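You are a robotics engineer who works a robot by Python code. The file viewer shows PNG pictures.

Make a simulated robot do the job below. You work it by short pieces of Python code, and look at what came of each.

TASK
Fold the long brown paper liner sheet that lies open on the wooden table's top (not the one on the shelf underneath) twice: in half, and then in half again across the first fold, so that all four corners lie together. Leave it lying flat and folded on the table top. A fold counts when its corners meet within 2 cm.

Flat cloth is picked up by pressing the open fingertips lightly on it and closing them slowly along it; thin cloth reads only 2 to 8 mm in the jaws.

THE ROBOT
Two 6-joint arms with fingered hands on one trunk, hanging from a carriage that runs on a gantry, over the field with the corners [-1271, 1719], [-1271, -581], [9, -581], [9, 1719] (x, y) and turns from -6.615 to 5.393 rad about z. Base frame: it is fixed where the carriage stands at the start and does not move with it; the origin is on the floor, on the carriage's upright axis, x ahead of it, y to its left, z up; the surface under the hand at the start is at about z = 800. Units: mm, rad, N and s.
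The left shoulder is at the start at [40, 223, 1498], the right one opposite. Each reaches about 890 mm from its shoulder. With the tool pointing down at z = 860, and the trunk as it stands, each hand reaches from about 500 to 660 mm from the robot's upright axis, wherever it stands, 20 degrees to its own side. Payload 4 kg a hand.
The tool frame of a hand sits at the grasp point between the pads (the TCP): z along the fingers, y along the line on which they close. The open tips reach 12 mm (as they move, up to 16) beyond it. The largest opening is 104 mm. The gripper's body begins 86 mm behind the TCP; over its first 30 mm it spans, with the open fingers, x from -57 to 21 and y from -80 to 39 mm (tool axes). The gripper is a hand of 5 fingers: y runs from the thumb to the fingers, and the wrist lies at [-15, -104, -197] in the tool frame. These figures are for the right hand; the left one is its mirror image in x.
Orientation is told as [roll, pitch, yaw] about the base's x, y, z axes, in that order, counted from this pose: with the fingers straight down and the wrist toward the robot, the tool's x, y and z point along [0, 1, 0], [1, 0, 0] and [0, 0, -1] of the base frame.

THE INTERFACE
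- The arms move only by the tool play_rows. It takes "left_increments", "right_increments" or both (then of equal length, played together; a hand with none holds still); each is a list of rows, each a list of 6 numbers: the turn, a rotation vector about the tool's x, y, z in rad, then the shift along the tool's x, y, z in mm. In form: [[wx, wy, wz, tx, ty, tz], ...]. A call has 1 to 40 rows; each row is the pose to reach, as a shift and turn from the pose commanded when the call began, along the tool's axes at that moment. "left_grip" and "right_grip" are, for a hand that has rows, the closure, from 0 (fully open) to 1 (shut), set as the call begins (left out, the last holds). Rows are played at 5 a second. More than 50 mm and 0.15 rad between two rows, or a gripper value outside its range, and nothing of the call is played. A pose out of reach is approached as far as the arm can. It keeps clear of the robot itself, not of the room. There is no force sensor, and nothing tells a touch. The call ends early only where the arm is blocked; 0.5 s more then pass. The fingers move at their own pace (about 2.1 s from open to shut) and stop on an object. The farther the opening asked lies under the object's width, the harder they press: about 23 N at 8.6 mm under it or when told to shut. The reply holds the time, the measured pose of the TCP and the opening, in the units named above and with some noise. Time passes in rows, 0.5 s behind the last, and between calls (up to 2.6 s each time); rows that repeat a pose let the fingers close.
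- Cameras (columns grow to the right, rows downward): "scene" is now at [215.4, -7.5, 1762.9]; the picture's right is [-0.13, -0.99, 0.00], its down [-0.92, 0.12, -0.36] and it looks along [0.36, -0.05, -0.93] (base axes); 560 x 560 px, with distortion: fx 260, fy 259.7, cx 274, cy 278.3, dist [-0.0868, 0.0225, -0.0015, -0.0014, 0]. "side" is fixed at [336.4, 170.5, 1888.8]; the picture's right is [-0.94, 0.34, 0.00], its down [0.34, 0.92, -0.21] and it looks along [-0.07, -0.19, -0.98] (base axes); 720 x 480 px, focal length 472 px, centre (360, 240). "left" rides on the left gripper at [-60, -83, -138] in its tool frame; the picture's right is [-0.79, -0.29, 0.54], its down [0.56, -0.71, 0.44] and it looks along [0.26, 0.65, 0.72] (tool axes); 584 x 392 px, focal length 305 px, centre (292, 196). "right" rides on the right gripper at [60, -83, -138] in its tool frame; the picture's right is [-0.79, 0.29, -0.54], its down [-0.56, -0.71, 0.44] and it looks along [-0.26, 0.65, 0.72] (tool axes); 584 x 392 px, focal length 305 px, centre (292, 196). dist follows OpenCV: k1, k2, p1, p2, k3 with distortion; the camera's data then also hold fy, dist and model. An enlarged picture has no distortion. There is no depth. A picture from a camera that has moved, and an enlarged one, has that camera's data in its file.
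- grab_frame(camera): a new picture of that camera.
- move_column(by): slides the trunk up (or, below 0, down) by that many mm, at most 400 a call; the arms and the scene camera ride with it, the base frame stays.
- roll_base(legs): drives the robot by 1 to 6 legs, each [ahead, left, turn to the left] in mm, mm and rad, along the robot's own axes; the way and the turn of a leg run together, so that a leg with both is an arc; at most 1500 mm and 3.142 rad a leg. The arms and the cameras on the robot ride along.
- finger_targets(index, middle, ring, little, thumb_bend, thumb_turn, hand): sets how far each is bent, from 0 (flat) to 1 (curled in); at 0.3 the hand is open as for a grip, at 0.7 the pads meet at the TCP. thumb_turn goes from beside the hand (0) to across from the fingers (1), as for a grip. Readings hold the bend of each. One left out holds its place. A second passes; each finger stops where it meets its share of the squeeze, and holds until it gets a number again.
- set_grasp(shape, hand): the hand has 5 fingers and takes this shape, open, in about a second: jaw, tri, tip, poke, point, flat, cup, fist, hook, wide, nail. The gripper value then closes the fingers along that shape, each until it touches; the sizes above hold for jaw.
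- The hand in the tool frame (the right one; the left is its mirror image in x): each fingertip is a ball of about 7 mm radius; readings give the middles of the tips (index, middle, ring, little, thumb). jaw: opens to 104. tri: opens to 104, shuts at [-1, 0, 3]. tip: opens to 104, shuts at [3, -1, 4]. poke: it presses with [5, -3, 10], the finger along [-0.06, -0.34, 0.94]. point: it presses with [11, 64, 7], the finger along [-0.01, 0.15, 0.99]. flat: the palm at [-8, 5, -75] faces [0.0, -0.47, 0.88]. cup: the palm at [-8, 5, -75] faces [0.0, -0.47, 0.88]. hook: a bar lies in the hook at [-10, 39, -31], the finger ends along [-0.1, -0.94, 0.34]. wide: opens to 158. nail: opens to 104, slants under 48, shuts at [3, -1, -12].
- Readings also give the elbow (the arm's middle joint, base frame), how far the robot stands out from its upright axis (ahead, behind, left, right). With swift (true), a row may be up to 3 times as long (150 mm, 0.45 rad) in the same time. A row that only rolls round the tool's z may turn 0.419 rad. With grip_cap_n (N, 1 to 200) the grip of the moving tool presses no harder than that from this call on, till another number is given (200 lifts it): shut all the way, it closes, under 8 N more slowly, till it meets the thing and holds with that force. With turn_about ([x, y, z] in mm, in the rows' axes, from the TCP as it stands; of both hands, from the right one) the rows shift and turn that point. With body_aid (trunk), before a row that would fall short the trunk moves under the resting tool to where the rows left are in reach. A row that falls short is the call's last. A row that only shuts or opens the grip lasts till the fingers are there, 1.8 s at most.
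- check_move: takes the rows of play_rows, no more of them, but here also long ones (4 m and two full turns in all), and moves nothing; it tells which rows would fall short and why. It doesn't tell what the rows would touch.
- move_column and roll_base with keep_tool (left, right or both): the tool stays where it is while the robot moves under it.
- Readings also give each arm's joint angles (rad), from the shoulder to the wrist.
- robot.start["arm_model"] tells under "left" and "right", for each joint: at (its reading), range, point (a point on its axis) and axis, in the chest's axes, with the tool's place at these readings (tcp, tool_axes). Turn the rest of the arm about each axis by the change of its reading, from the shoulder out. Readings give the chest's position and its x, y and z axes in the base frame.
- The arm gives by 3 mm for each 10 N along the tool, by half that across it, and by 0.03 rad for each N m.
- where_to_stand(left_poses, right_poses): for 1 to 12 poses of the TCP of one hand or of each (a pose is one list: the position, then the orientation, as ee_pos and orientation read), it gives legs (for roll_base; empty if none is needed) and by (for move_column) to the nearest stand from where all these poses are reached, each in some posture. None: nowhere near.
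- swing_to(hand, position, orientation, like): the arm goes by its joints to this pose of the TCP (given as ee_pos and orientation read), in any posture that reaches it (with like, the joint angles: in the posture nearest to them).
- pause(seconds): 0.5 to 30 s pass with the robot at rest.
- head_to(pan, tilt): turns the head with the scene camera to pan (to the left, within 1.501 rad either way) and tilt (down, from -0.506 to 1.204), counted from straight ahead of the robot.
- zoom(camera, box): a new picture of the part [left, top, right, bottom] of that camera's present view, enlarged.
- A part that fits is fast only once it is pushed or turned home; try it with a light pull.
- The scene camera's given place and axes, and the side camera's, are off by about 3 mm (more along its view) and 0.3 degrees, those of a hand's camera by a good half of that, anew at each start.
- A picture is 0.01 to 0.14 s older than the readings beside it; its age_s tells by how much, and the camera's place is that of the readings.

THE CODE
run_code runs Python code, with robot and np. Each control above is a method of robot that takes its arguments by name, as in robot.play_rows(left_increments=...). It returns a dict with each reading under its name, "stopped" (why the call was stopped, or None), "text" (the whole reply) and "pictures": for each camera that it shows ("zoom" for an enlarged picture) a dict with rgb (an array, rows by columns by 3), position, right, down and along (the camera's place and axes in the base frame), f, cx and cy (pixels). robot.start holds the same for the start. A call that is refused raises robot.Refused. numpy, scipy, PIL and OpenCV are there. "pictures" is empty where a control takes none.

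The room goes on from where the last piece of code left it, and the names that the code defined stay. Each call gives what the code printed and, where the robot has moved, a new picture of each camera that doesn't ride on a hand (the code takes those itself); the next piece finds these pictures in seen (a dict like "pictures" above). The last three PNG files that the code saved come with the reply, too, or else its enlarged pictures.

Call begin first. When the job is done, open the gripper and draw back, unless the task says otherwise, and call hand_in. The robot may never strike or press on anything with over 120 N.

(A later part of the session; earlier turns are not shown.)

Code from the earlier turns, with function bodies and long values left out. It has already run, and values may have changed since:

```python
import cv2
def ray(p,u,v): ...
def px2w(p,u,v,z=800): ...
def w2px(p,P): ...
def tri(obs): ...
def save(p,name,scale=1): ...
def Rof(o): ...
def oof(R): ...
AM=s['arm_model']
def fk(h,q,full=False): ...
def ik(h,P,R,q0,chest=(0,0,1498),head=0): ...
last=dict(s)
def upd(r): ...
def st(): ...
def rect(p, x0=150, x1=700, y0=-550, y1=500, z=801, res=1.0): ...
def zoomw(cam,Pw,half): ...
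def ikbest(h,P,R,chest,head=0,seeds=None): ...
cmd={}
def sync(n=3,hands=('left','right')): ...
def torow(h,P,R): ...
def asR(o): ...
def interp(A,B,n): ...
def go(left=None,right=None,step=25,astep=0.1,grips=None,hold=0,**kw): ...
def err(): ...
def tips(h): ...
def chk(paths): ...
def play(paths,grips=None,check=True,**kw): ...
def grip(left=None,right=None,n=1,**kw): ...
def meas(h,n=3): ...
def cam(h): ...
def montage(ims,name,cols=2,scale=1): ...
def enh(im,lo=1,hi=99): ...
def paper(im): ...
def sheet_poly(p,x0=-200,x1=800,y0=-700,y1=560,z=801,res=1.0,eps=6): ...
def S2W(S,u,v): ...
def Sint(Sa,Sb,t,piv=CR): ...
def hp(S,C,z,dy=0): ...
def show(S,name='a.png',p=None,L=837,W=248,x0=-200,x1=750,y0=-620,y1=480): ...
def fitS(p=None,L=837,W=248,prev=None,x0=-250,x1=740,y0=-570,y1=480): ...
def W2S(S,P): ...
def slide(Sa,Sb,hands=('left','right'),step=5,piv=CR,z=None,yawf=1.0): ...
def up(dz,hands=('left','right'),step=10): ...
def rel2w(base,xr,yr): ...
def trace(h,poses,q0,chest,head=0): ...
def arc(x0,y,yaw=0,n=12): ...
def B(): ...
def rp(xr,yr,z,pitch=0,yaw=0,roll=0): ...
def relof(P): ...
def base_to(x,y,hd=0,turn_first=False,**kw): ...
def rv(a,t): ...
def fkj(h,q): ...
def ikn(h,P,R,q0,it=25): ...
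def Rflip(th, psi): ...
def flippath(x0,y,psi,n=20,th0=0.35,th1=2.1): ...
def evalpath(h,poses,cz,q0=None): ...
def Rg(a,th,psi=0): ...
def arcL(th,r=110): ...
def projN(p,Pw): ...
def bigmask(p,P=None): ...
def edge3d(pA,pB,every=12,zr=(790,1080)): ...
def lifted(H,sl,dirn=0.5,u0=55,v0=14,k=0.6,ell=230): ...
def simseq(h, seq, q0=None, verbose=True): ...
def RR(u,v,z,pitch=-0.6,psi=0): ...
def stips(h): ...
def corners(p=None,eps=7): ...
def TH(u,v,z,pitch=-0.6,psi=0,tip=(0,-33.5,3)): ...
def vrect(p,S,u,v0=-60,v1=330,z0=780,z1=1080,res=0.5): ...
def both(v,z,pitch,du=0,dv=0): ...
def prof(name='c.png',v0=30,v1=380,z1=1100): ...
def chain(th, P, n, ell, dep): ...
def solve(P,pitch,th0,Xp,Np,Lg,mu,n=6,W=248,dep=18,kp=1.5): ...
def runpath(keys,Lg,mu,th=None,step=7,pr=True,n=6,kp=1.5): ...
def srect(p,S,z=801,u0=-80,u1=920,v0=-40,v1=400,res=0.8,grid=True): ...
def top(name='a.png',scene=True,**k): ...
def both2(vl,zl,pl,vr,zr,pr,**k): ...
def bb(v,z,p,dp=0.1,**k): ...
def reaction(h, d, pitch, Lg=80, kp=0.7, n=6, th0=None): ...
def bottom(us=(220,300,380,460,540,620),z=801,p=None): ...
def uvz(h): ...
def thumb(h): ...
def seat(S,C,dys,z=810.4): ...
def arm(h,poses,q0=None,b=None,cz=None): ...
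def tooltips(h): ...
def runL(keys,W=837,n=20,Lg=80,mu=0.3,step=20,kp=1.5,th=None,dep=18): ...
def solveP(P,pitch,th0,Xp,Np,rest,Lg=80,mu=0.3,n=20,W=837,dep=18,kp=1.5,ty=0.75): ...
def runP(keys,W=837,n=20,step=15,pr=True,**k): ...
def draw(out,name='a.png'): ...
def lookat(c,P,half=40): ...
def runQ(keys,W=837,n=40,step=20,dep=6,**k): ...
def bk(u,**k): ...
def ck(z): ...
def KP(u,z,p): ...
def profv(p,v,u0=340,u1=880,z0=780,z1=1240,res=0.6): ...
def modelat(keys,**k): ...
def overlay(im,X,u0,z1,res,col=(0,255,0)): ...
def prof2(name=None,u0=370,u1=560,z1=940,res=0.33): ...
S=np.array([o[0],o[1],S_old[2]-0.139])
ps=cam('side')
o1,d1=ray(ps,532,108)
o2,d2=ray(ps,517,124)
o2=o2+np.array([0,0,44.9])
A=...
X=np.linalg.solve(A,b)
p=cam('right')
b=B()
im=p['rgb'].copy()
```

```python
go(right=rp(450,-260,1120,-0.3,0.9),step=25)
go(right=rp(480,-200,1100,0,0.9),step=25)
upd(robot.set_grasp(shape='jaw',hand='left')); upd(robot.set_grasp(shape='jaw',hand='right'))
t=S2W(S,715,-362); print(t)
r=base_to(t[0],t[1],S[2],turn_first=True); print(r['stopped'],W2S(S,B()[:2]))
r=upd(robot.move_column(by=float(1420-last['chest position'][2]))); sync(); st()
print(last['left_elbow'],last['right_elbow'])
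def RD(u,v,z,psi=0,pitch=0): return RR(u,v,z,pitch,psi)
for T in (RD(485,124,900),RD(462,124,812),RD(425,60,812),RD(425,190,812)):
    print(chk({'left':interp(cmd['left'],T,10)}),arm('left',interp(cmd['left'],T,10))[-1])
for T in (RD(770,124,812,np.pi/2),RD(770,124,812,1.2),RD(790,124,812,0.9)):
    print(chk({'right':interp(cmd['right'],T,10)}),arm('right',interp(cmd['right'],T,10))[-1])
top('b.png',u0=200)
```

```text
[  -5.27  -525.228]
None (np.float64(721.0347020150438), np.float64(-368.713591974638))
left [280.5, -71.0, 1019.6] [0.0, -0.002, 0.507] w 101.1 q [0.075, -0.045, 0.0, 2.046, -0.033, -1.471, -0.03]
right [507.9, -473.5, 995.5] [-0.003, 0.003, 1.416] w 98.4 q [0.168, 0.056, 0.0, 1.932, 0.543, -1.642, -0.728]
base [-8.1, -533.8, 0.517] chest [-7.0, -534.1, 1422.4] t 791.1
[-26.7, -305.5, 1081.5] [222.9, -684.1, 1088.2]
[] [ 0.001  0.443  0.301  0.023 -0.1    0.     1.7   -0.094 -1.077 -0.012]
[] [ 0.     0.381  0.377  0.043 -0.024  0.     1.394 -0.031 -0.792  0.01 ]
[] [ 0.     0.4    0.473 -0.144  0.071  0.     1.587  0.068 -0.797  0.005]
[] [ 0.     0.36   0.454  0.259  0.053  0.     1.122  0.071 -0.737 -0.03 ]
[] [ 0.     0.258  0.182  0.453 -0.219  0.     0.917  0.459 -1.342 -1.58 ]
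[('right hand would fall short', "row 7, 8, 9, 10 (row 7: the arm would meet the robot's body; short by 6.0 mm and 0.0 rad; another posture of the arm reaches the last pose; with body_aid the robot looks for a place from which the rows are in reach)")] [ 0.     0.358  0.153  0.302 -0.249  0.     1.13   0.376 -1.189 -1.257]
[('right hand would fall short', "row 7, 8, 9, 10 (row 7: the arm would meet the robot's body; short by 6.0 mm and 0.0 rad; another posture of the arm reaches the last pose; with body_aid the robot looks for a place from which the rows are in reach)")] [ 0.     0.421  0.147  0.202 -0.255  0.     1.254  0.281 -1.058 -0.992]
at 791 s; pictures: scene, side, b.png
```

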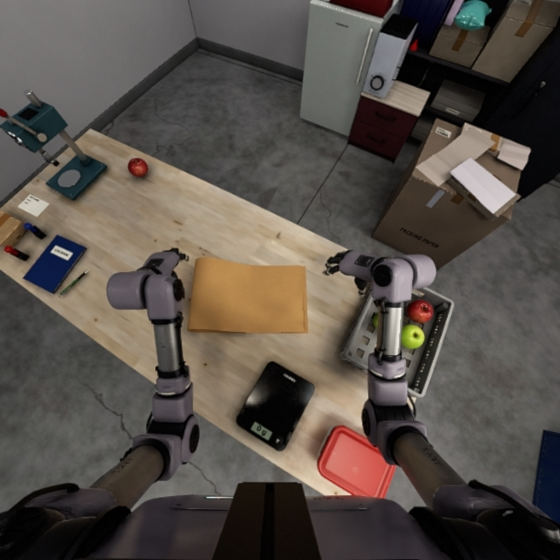

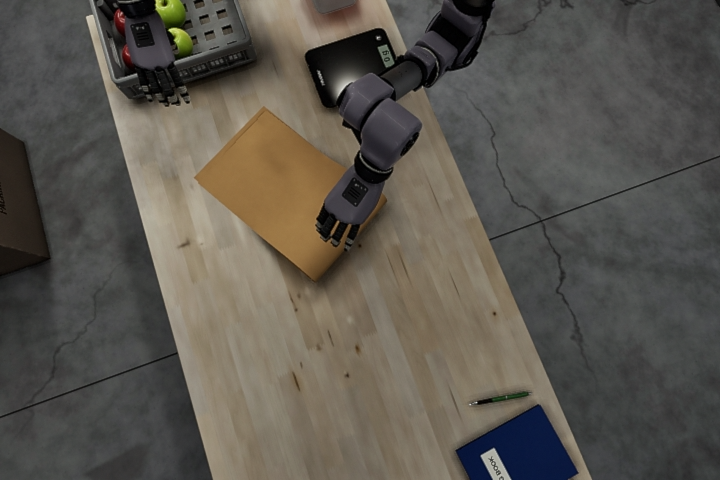

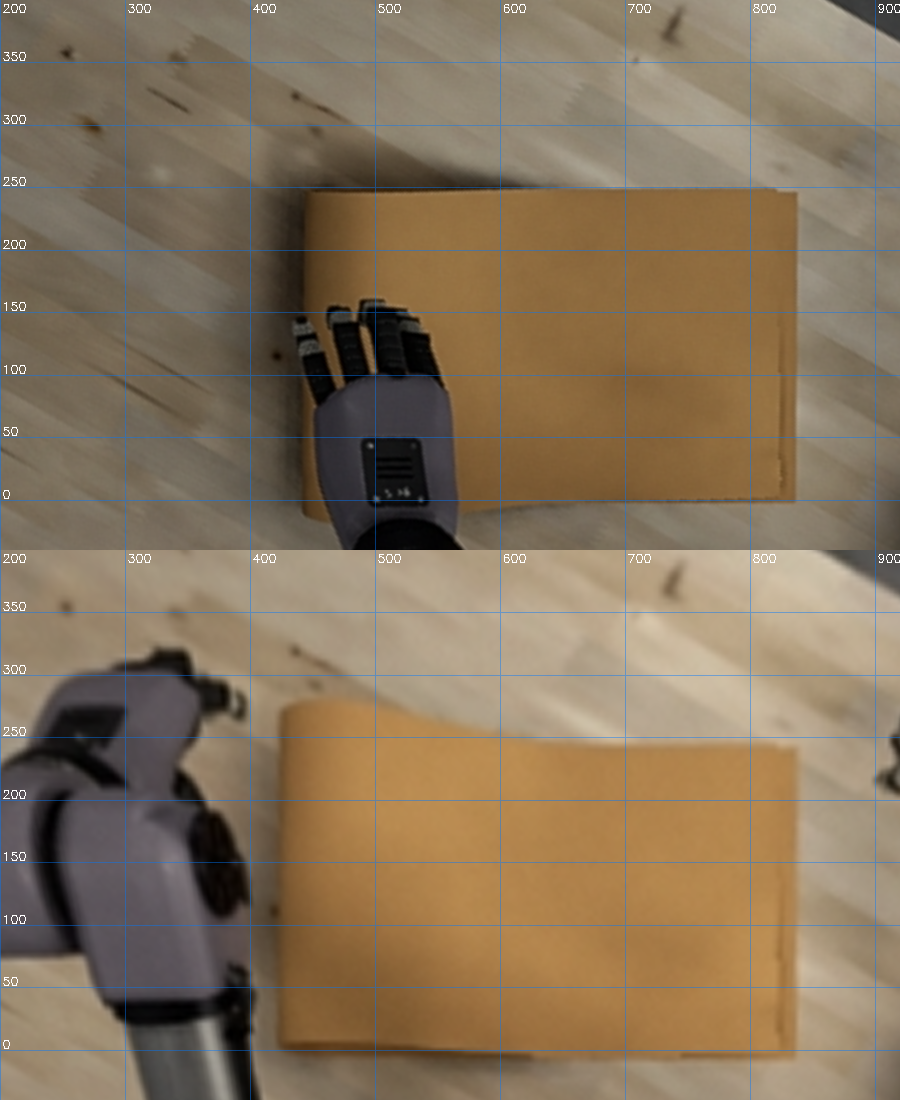

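```python
go(left=RD(487,124,900),right=RD(790,124,930,np.pi/2),step=20,grips={'right':0.4})
go(left=RD(487,124,862),step=4,hold=2)
def endview():
    return srect(zoomw('side',np.r_[S2W(S,630,124),800],95),S,u0=390,u1=880,v0=-30,v1=280,res=0.7)
def endview2():
    return srect(zoomw('scene',np.r_[S2W(S,630,124),800],75),S,u0=390,u1=880,v0=-30,v1=280,res=0.7)
montage([endview(),endview2(),cam('right'),cam('left')],'a.png')
```

```text
Traceback (most recent call last):
  File "code121", line 1, in <module>
    go(left=RD(487,124,900),right=RD(790,124,930,np.pi/2),step=20,grips={'right':0.4})
    ~~^^^^^^^^^^^^^^^^^^^^^^^^^^^^^^^^^^^^^^^^^^^^^^^^^^^^^^^^^^^^^^^^^^^^^^^^^^^^^^^^
  File "code7", line 39, in go
    return play({h:interp(cmd[h],t,n)+[t]*hold for h,t in T.items()},grips,**kw)
  File "code9", line 12, in play
    if bad: raise RuntimeError('would fall short: %s'%bad)
            ^^^^^^^^^^^^^^^^^^^^^^^^^^^^^^^^^^^^^^^^^^^^^^
RuntimeError: would fall short: [('right hand would fall short', "row 7, 8 (row 7: the arm would meet the robot's body; short by 6.0 mm and 0.035 rad; another posture of the arm reaches the last pose; with body_aid the robot looks for a place from which the rows are in reach)")]
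at 791 s; pictures: scene, side
```

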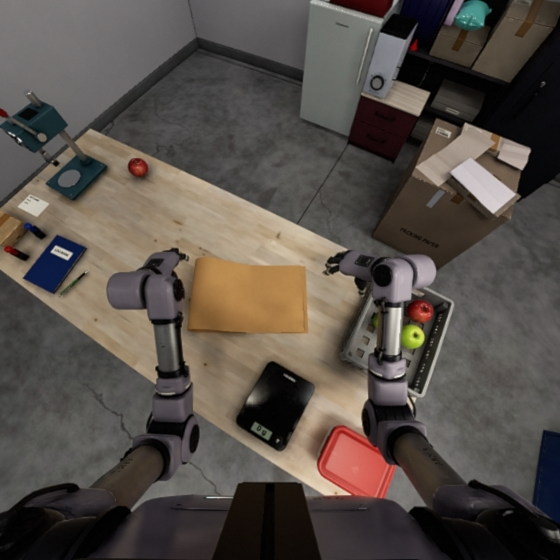

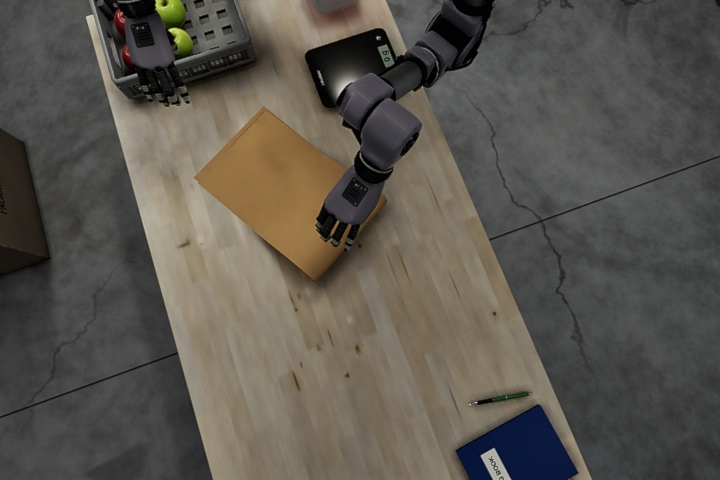

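```python
t=S2W(S,692,-366); r=base_to(t[0],t[1],S[2]); print(r['stopped'],W2S(S,B()[:2]))
go(left=RD(487,124,900,-0.08),right=RD(800,124,930,np.pi/2),step=20,grips={'right':0.4})
go(left=RD(487,124,862,-0.08),step=4,hold=2)
def endview():
    return srect(zoomw('side',np.r_[S2W(S,630,124),800],95),S,u0=390,u1=880,v0=-30,v1=280,res=0.7)
def endview2():
    return srect(zoomw('scene',np.r_[S2W(S,630,124),800],75),S,u0=390,u1=880,v0=-30,v1=280,res=0.7)
montage([endview(),endview2(),cam('right'),cam('left')],'a.png'); st()
```

```text
None (np.float64(694.1336839330861), np.float64(-365.18723037177017))
left [305.9, -86.3, 862.6] [0.004, 0.001, 0.436] w 101.1 q [0.021, -0.157, 0.0, 1.585, -0.096, -0.963, -0.105]
right [456.6, -357.3, 931.5] [0.0, 0.005, 2.09] w 63.3 q [0.353, -0.155, 0.0, 1.48, 0.504, -1.772, -1.401]
base [-18.4, -508.7, 0.519] chest [-19.9, -507.4, 1422.9] t 798.5
at 799 s; pictures: scene, side, a.png
```

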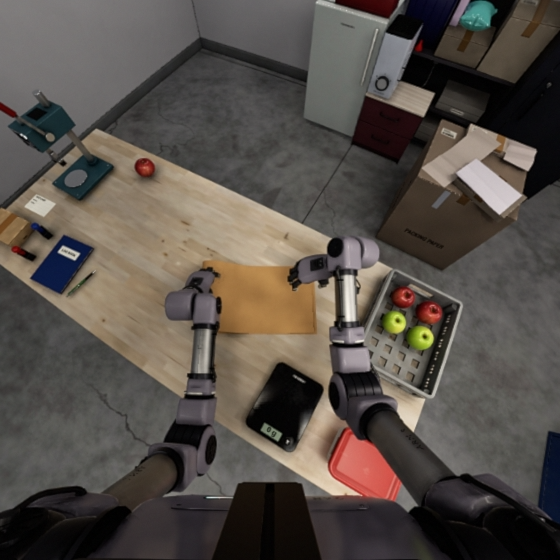

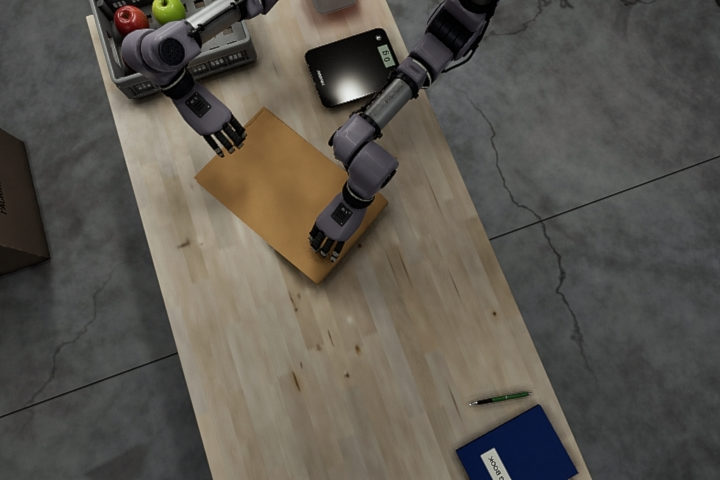

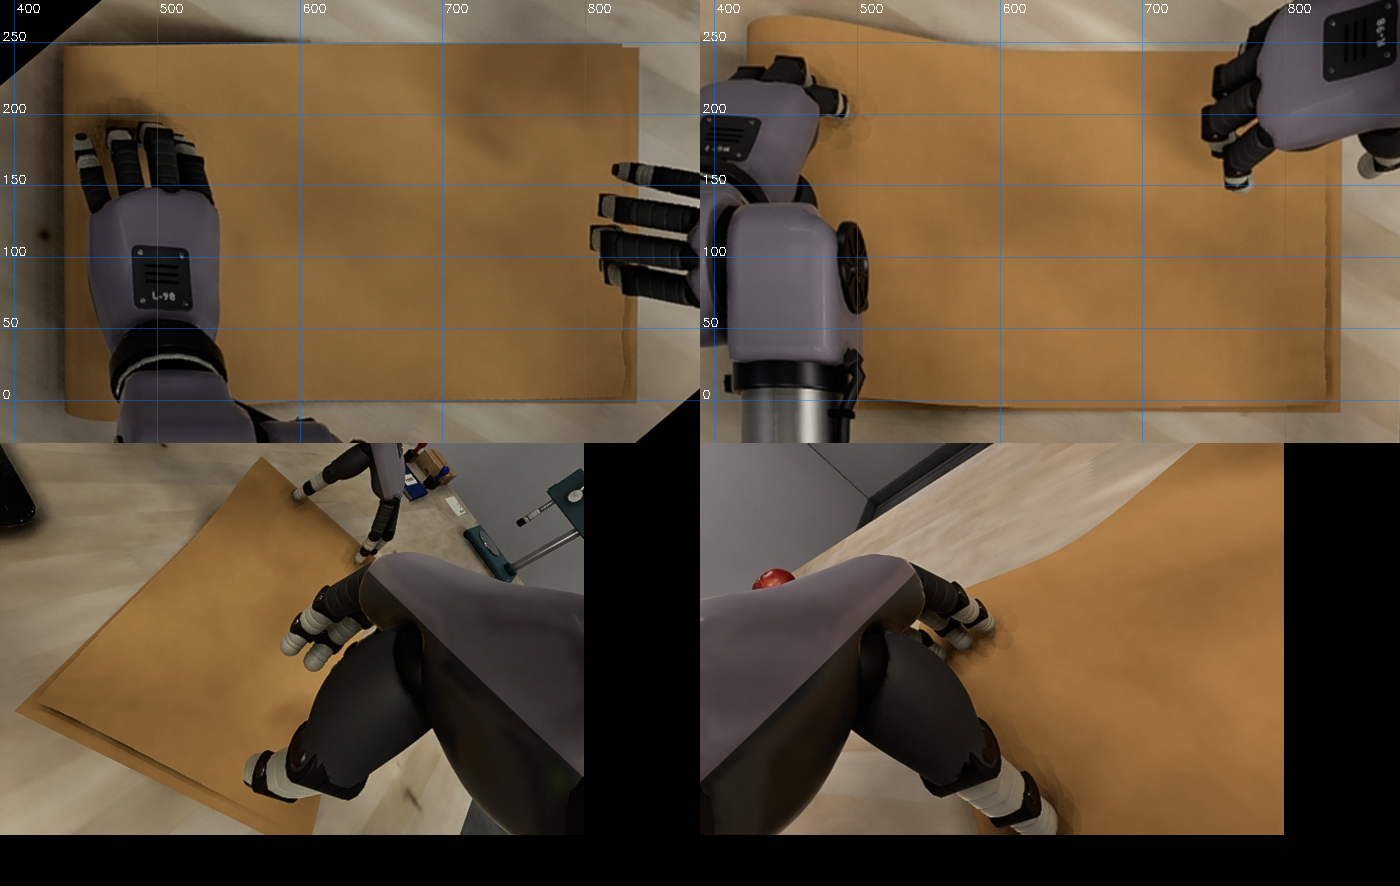

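```python
go(left=RD(494,123,860,-0.08),step=2,hold=2)
def cornv(c,u,v,half=45,res=0.2):
    return srect(zoomw(c,np.r_[S2W(S,u,v),800],40 if c=='side' else 30),S,u0=u-half,u1=u+half,v0=v-half,v1=v+half,res=res)
montage([cornv('side',825,240),cornv('side',825,8),cornv('scene',825,8),endview()],'a.png',cols=2)
```

```text
at 800 s; pictures: scene, side, a.png
```

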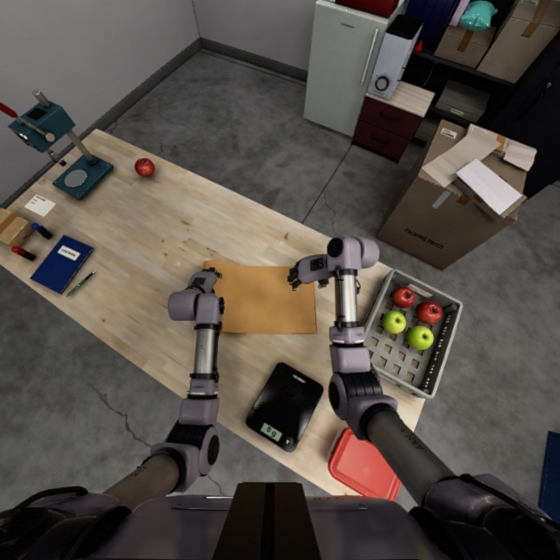

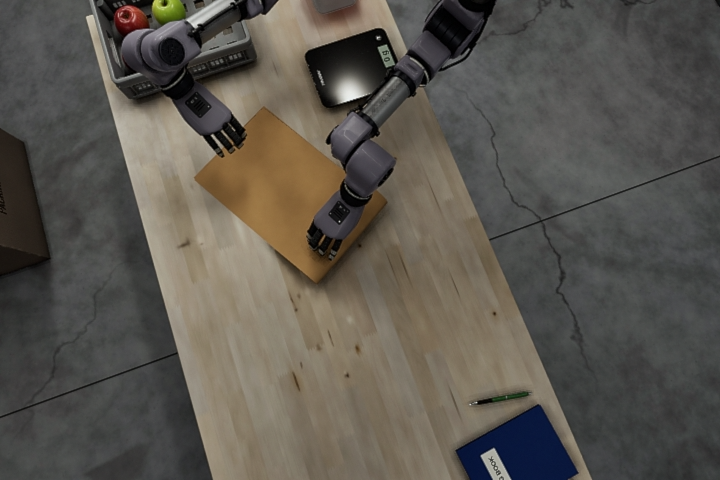

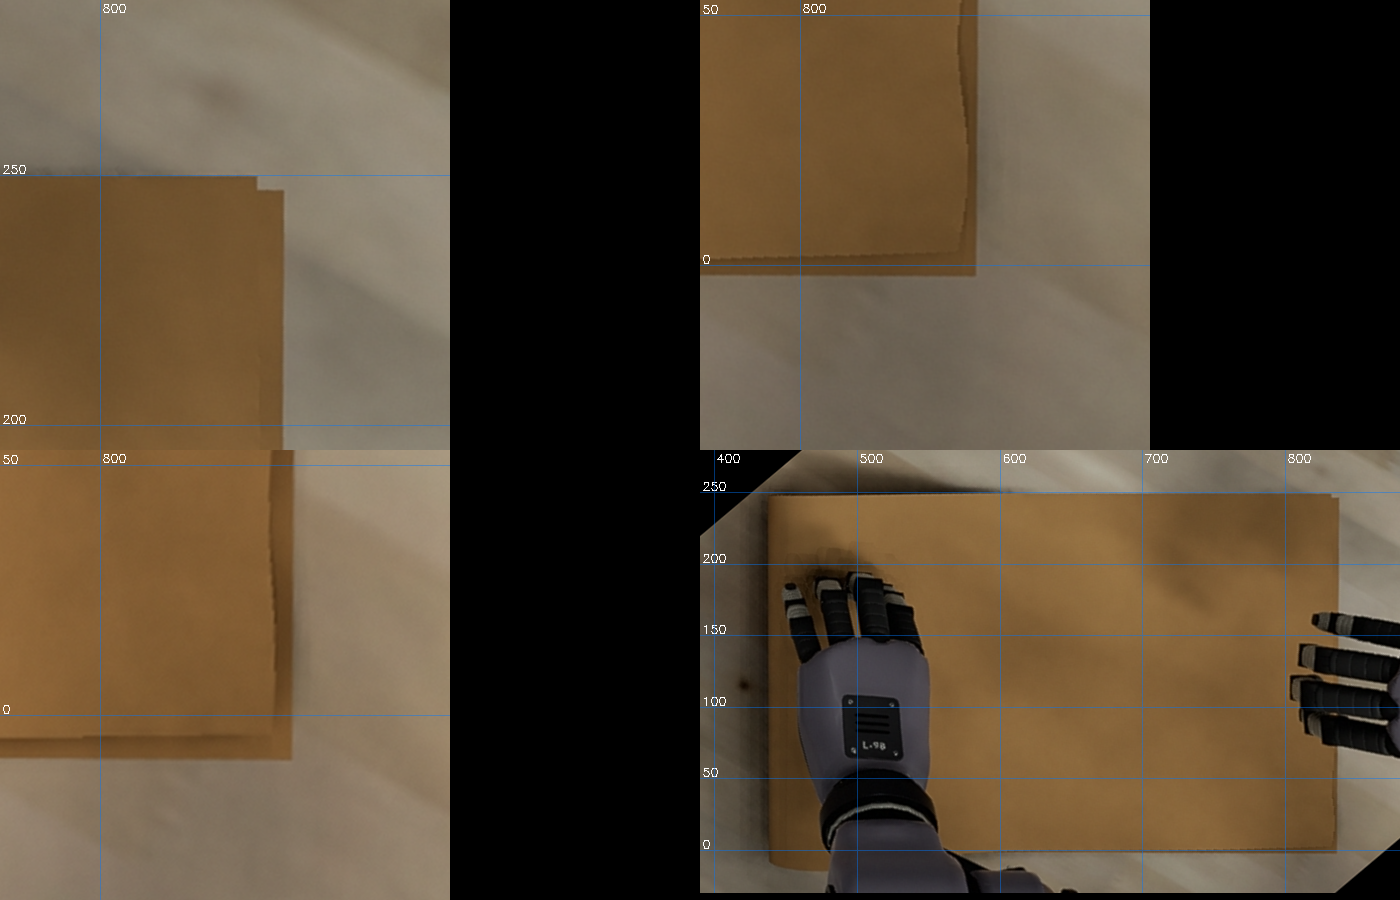

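```python
go(left=RD(497.5,123,859,-0.085),step=2,hold=1)
go(right=RD(770,124,840,np.pi/2),step=12)
go(right=RD(770,124,817,np.pi/2),step=6,hold=2)
P=meas('right',2)[0]; print(P[2],stips('right'))
off=np.clip(P[2]-817,-1.5,1.5)
go(right=RD(770,124,810.6-off,np.pi/2),step=2,hold=2)
print(meas('right',2)[0],stips('right'))
montage([cornv('side',825,240),cornv('side',825,8),cam('right'),endview()],'a.png',cols=2)
```

```text
817.1500000000001 [[729.0, 114.0, 814.0], [730.0, 133.0, 813.0], [729.0, 152.0, 817.0], [729.0, 174.0, 830.0], [807.0, 123.0, 813.0]]
[ 443.8 -331.5  812.1] [[732.0, 114.0, 808.0], [732.0, 134.0, 808.0], [731.0, 153.0, 812.0], [731.0, 175.0, 825.0], [809.0, 124.0, 809.0]]
at 808 s; pictures: scene, side, a.png
```

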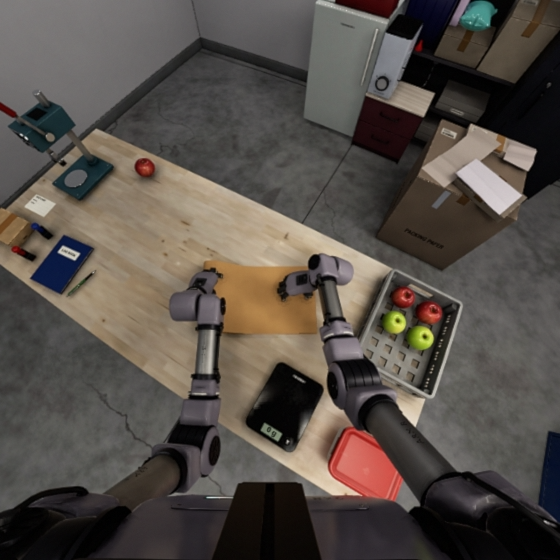

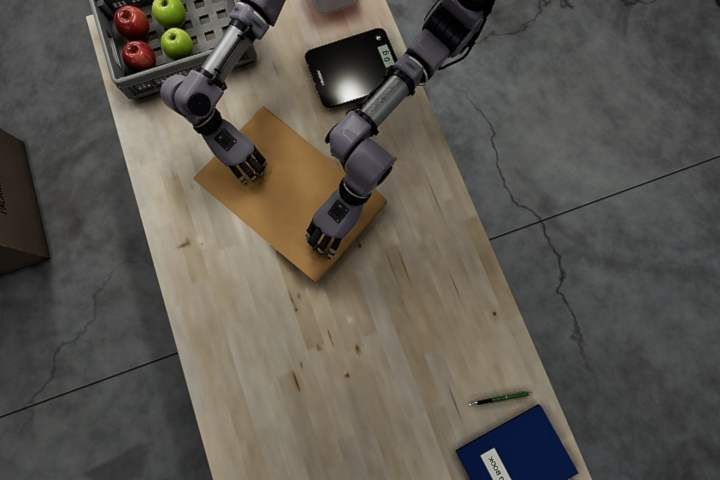

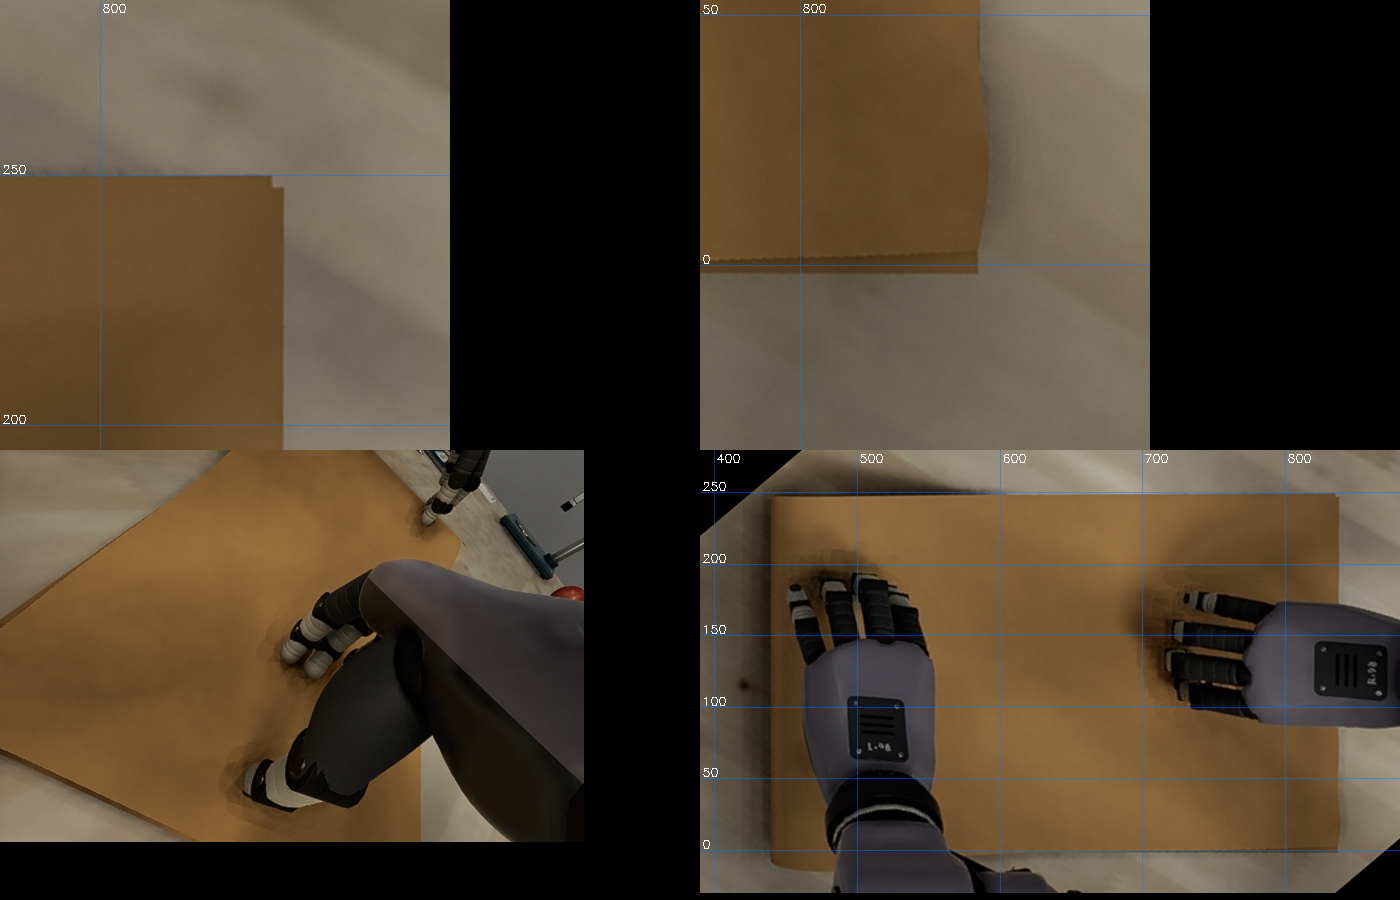

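```python
LY=-0.085
go(left=RD(488,123,838,LY),step=3)
go(left=RD(474,123,822,LY),step=3,hold=2)
a=endview(); b_=endview2()
pz=zoomw('right',np.r_[S2W(S,450,60),820],70)
montage([a,b_,pz,cam('left')],'a.png'); print(stips('left'))
```

```text
[[488.0, 181.0, 821.0], [467.0, 184.0, 820.0], [446.0, 186.0, 824.0], [421.0, 183.0, 842.0], [467.0, 64.0, 822.0]]
at 812 s; pictures: scene, side, a.png
```

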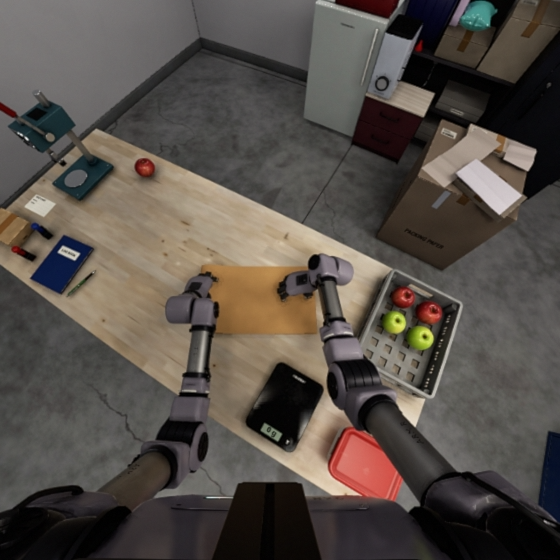

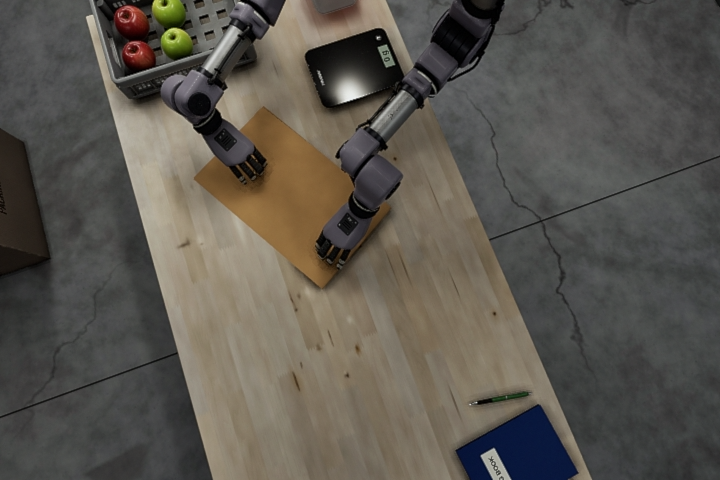

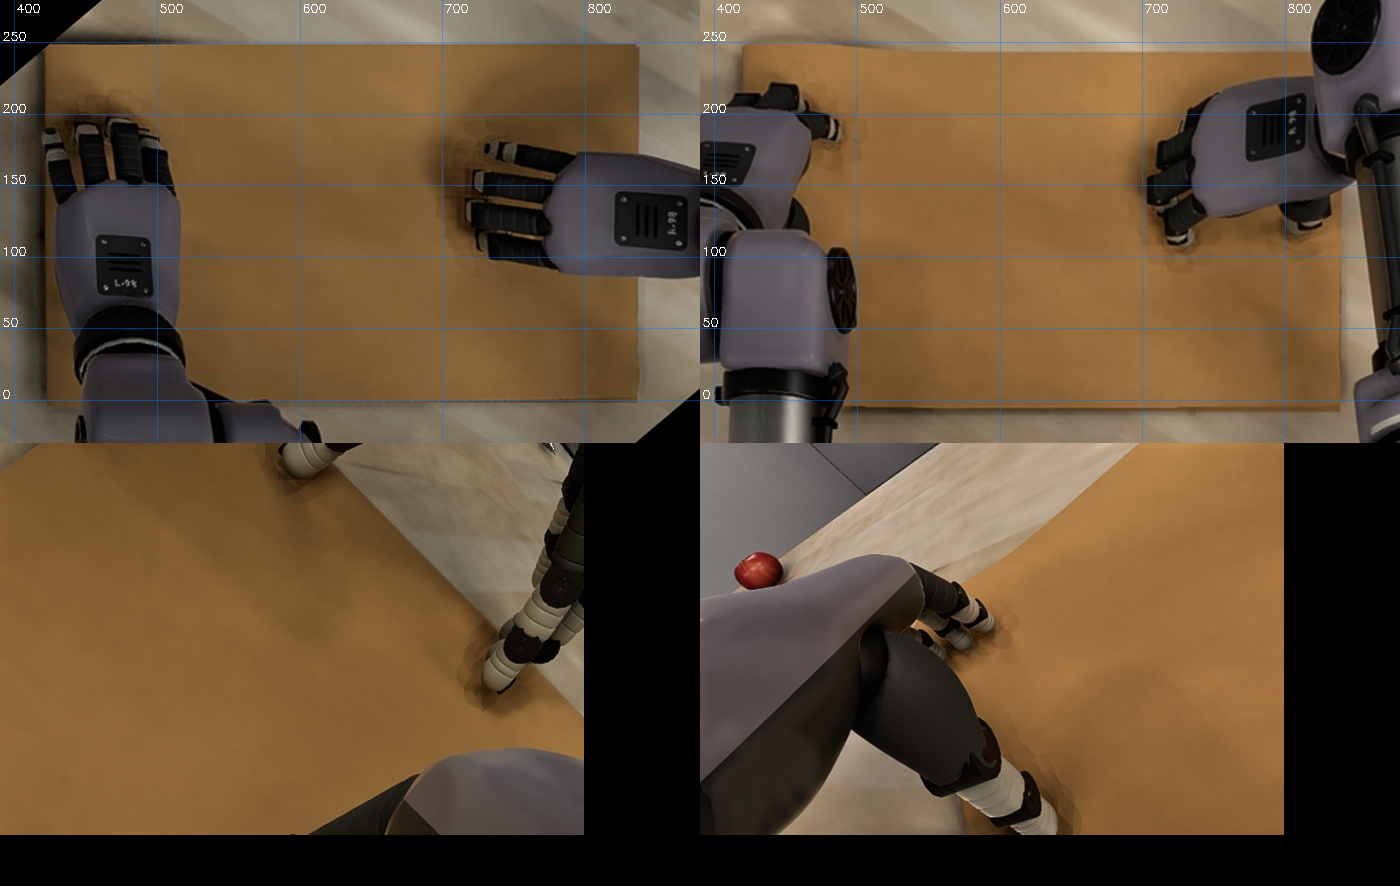

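```python
go(left=RD(452,123,816,LY),step=3)
go(left=RD(433,123,816,LY),step=3,hold=1)
P=meas('left',2)[0]; offL=np.clip(P[2]-816,-1.5,1.5); print(offL)
go(left=RD(433,123,810-offL,LY),step=2,hold=2)
print(meas('left',2)[0],stips('left'))
a=endview()
go(left=RD(433,123,835,LY),step=8)
go(left=RD(380,123,930,LY),step=20,hold=1)
b_=endview()
pz=zoomw('scene',np.r_[S2W(S,470,0),810],35)
montage([a,b_,profv(pz,0,u0=390,u1=600,z0=785,z1=860,res=0.3),cam('left')],'a.png')
```

```text
1.5
[277.7 -36.5 810.6] [[447.0, 183.0, 808.0], [426.0, 186.0, 807.0], [405.0, 188.0, 811.0], [381.0, 184.0, 829.0], [427.0, 66.0, 809.0]]
at 823 s; pictures: scene, side, a.png
```

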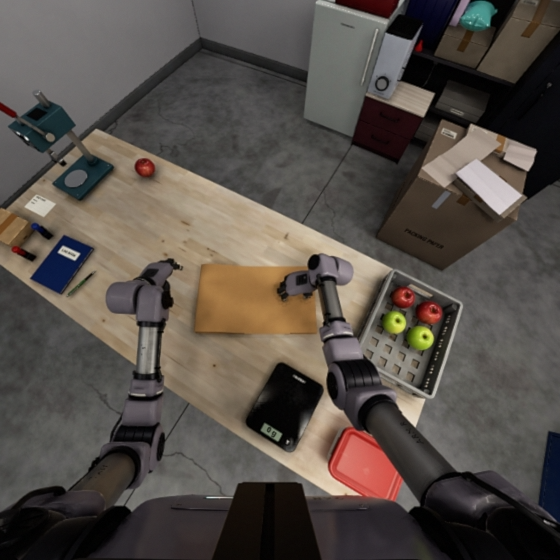

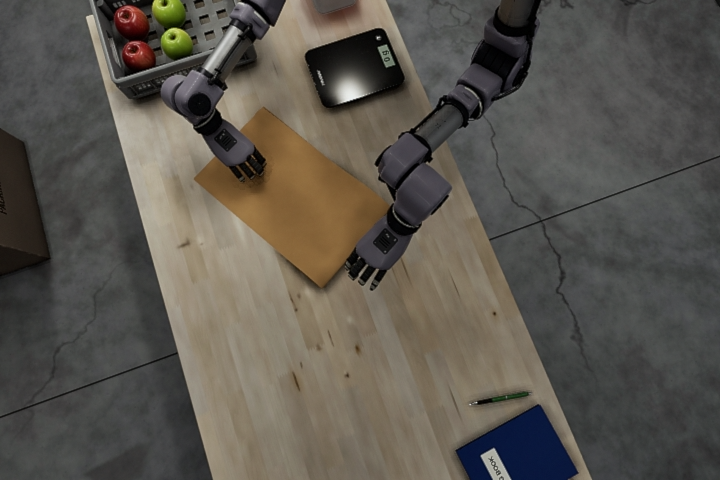

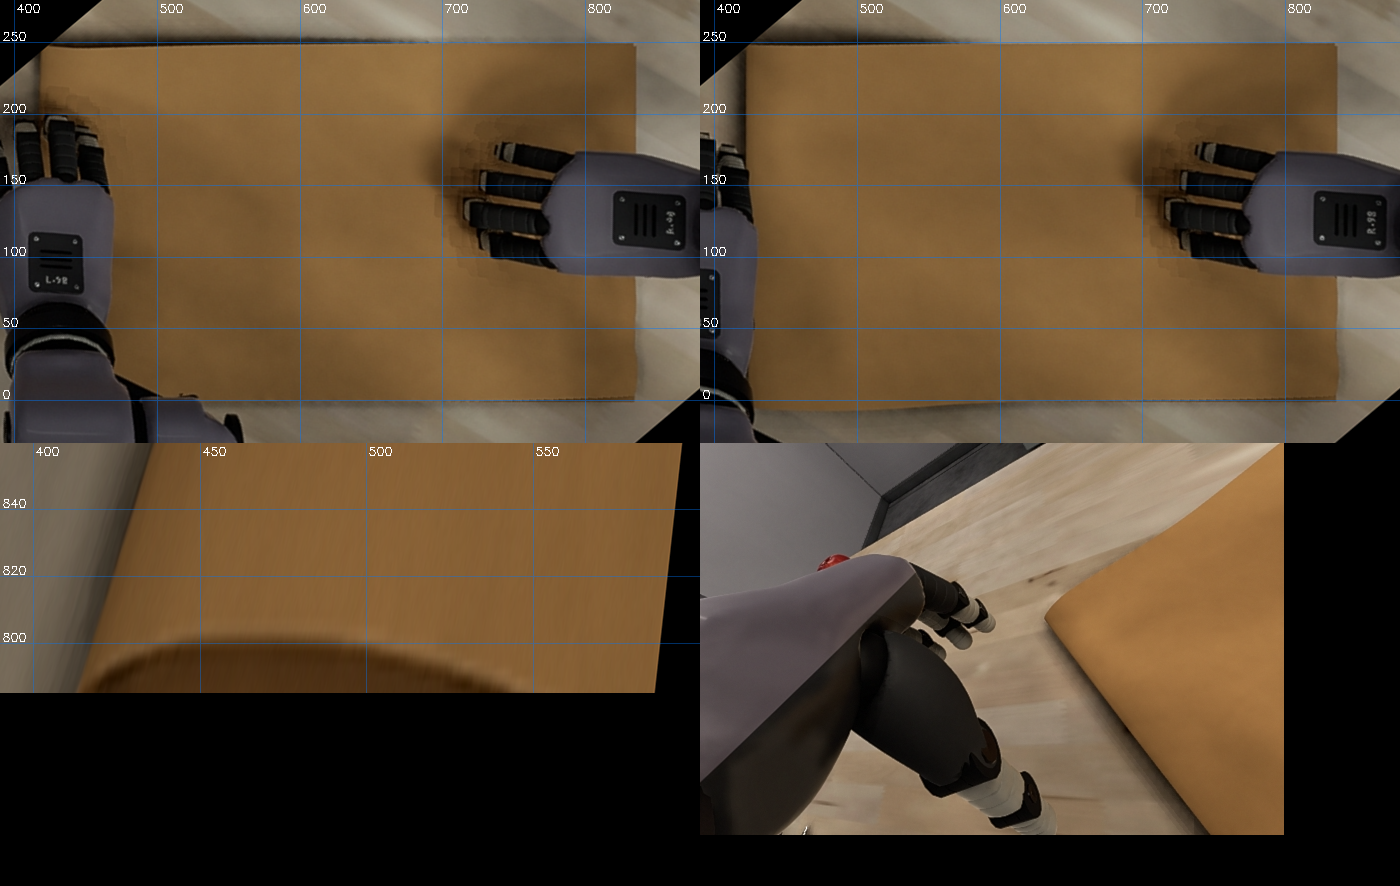

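```python
def lens(u0=395,u1=640,v=-6.5):
    pz=zoomw('scene',np.r_[S2W(S,(u0+u1)/2,0),810],42)
    return profv(pz,v,u0=u0,u1=u1,z0=785,z1=850,res=0.25)
montage([lens(),robot.zoom(camera='left',box=[300,60,584,250])['pictures']['zoom']],'a.png',cols=1)
```

```text
at 823 s; pictures: a.png
```

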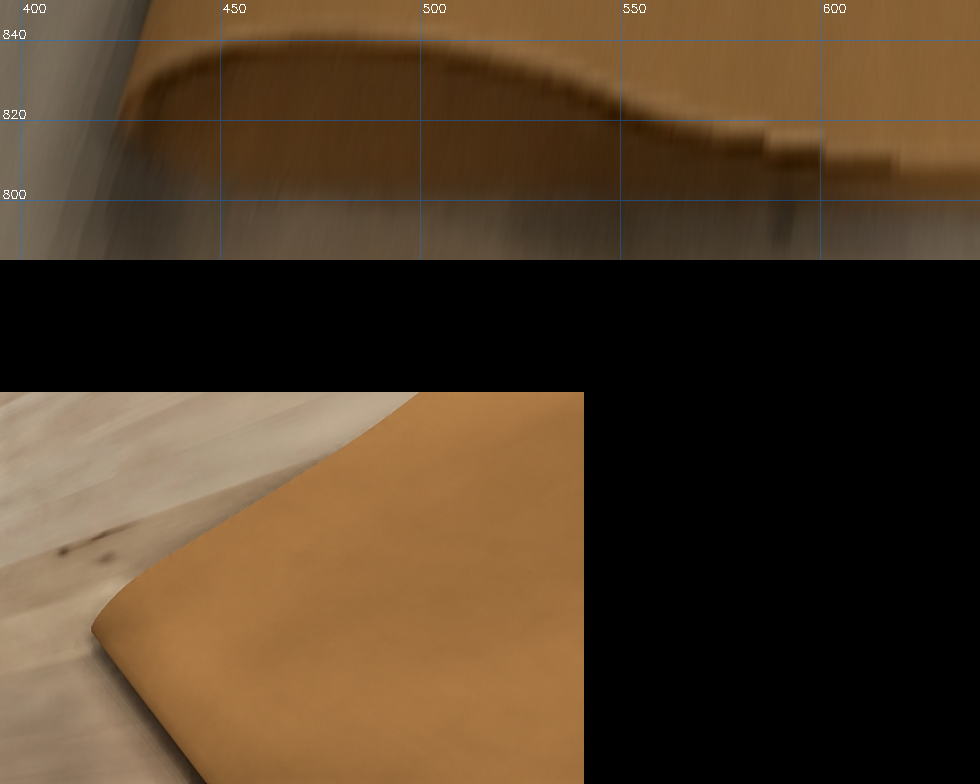

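```python
go(left=RD(460,123,860,LY),step=15)
go(left=RD(452,123,818,LY),step=5)
def dab(h,u,v,psi,zp,zl=818,dwell=2,pitch=0):
    A=RD(u,v,zl,psi,pitch); Bp=RD(u,v,zp,psi,pitch)
    n=max(1,int(np.ceil(np.linalg.norm(A[0]-cmd[h][0])/10)))
    play({h:interp(cmd[h],A,n)+[A]+interp(A,Bp,3)+[Bp]*dwell})
    z=last[h+'_ee_pos'][2]
    play({h:interp(Bp,A,2)},check=False)
    return z
for v in (124,148,172,100,76):
    print(v,dab('left',430,v,LY,806.5))
go(left=RD(430,76,835,LY),step=8)
go(left=RD(380,123,930,LY),step=20,hold=1)
montage([lens(),endview()],'a.png',cols=1)
```

```text
124 811.0
148 810.6
172 810.5
100 811.1
76 809.8
at 849 s; pictures: scene, side, a.png
```

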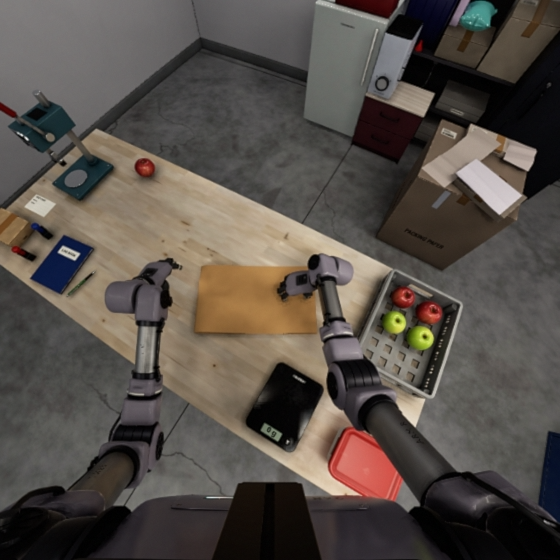

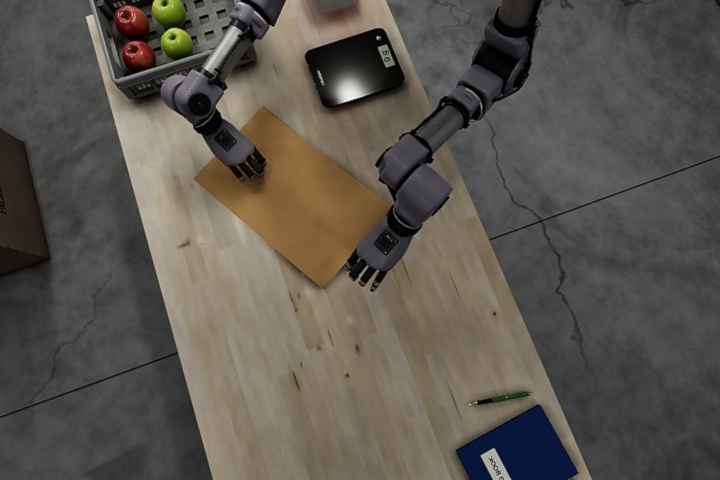

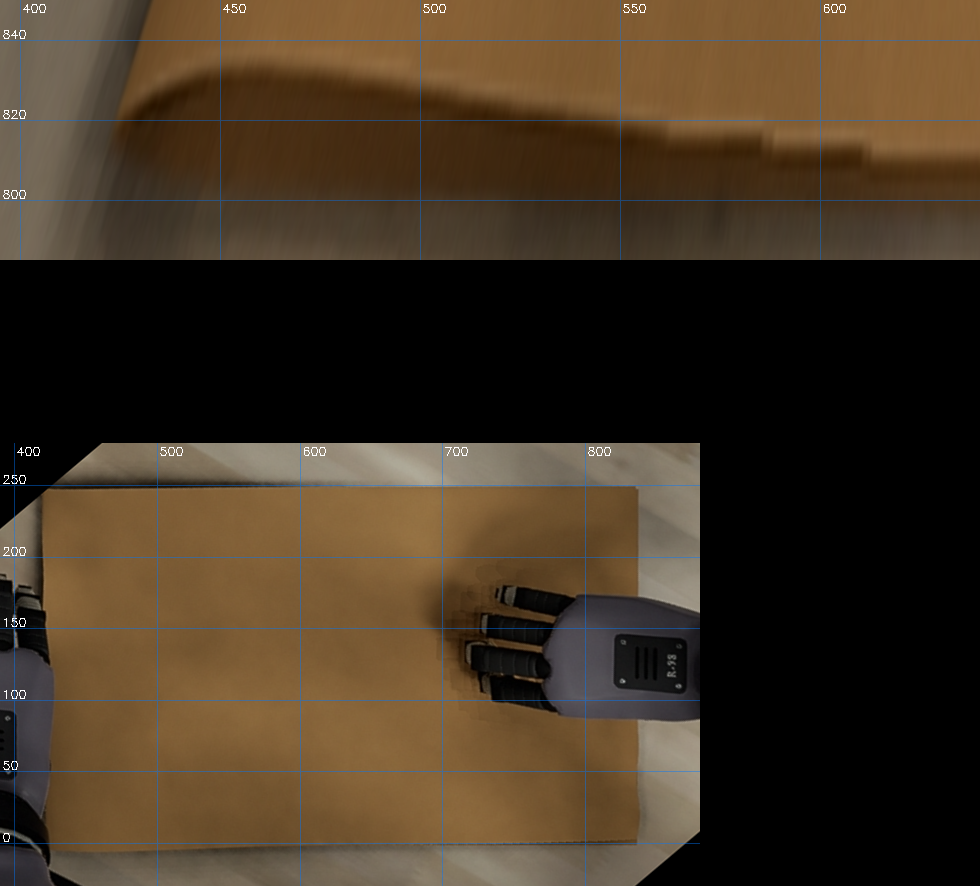

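```python
print(tooltips('right'),last['right_bend'],last['right_ee_pos'])
go(left=RD(300,60,900,-0.4,-0.3),step=20)
go(left=RD(290,90,858,-0.75,-0.45),step=15,hold=2)
p=cam('left'); pz=zoomw('left',np.r_[S2W(S,425,124),810],95)
def front(p,u,v0=-20,v1=270,z0=790,z1=850,res=0.25):
    vs=np.arange(v0,v1,res); zs=np.arange(z1,z0,-res); Z,V=np.meshgrid(zs,vs,indexing='ij'); a=S[2]
    X=S[0]+u*np.sin(a)+V*np.cos(a); Y=S[1]-u*np.cos(a)+V*np.sin(a)
    uv=projN(p,np.stack([X,Y,Z],-1)).astype(np.float32)
    im=np.ascontiguousarray(cv2.remap(p['rgb'],uv[...,0],uv[...,1],cv2.INTER_CUBIC)); ov=im.copy()
    for vv in range(int(np.ceil(v0/50))*50,int(v1),50):
        c=int((vv-v0)/res); cv2.line(ov,(c,0),(c,im.shape[0]),(0,120,255),1); [cv2.putText(i,str(vv),(c+2,12),0,0.4,(255,255,255),1) for i in (im,ov)]
    for zz in range(800,int(z1),10):
        r_=int((z1-zz)/res); cv2.line(ov,(0,r_),(im.shape[1],r_),(0,120,255),1); [cv2.putText(i,str(zz),(2,r_-2),0,0.4,(255,255,255),1) for i in (im,ov)]
    return cv2.addWeighted(im,0.7,ov,0.3,0)
montage([p,pz],'a.png'); save(front(pz,420),'b.png'); print(W2S(S,p['position']),p['position'][2])
```

```text
[[  8.5  35.1   4.5]
 [-10.   38.3   4.6]
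 [-29.2  31.5  -0.3]
 [-50.3  30.9 -12. ]
 [  0.3 -36.2   2.8]] [0.48, 0.46, 0.52, 0.52, 0.47, 1.0] [442.5, -330.9, 812.4]
(np.float64(240.96504516791435), np.float64(-47.91907117560801)) 946.2
at 857 s; pictures: scene, side, a.png, b.png
```

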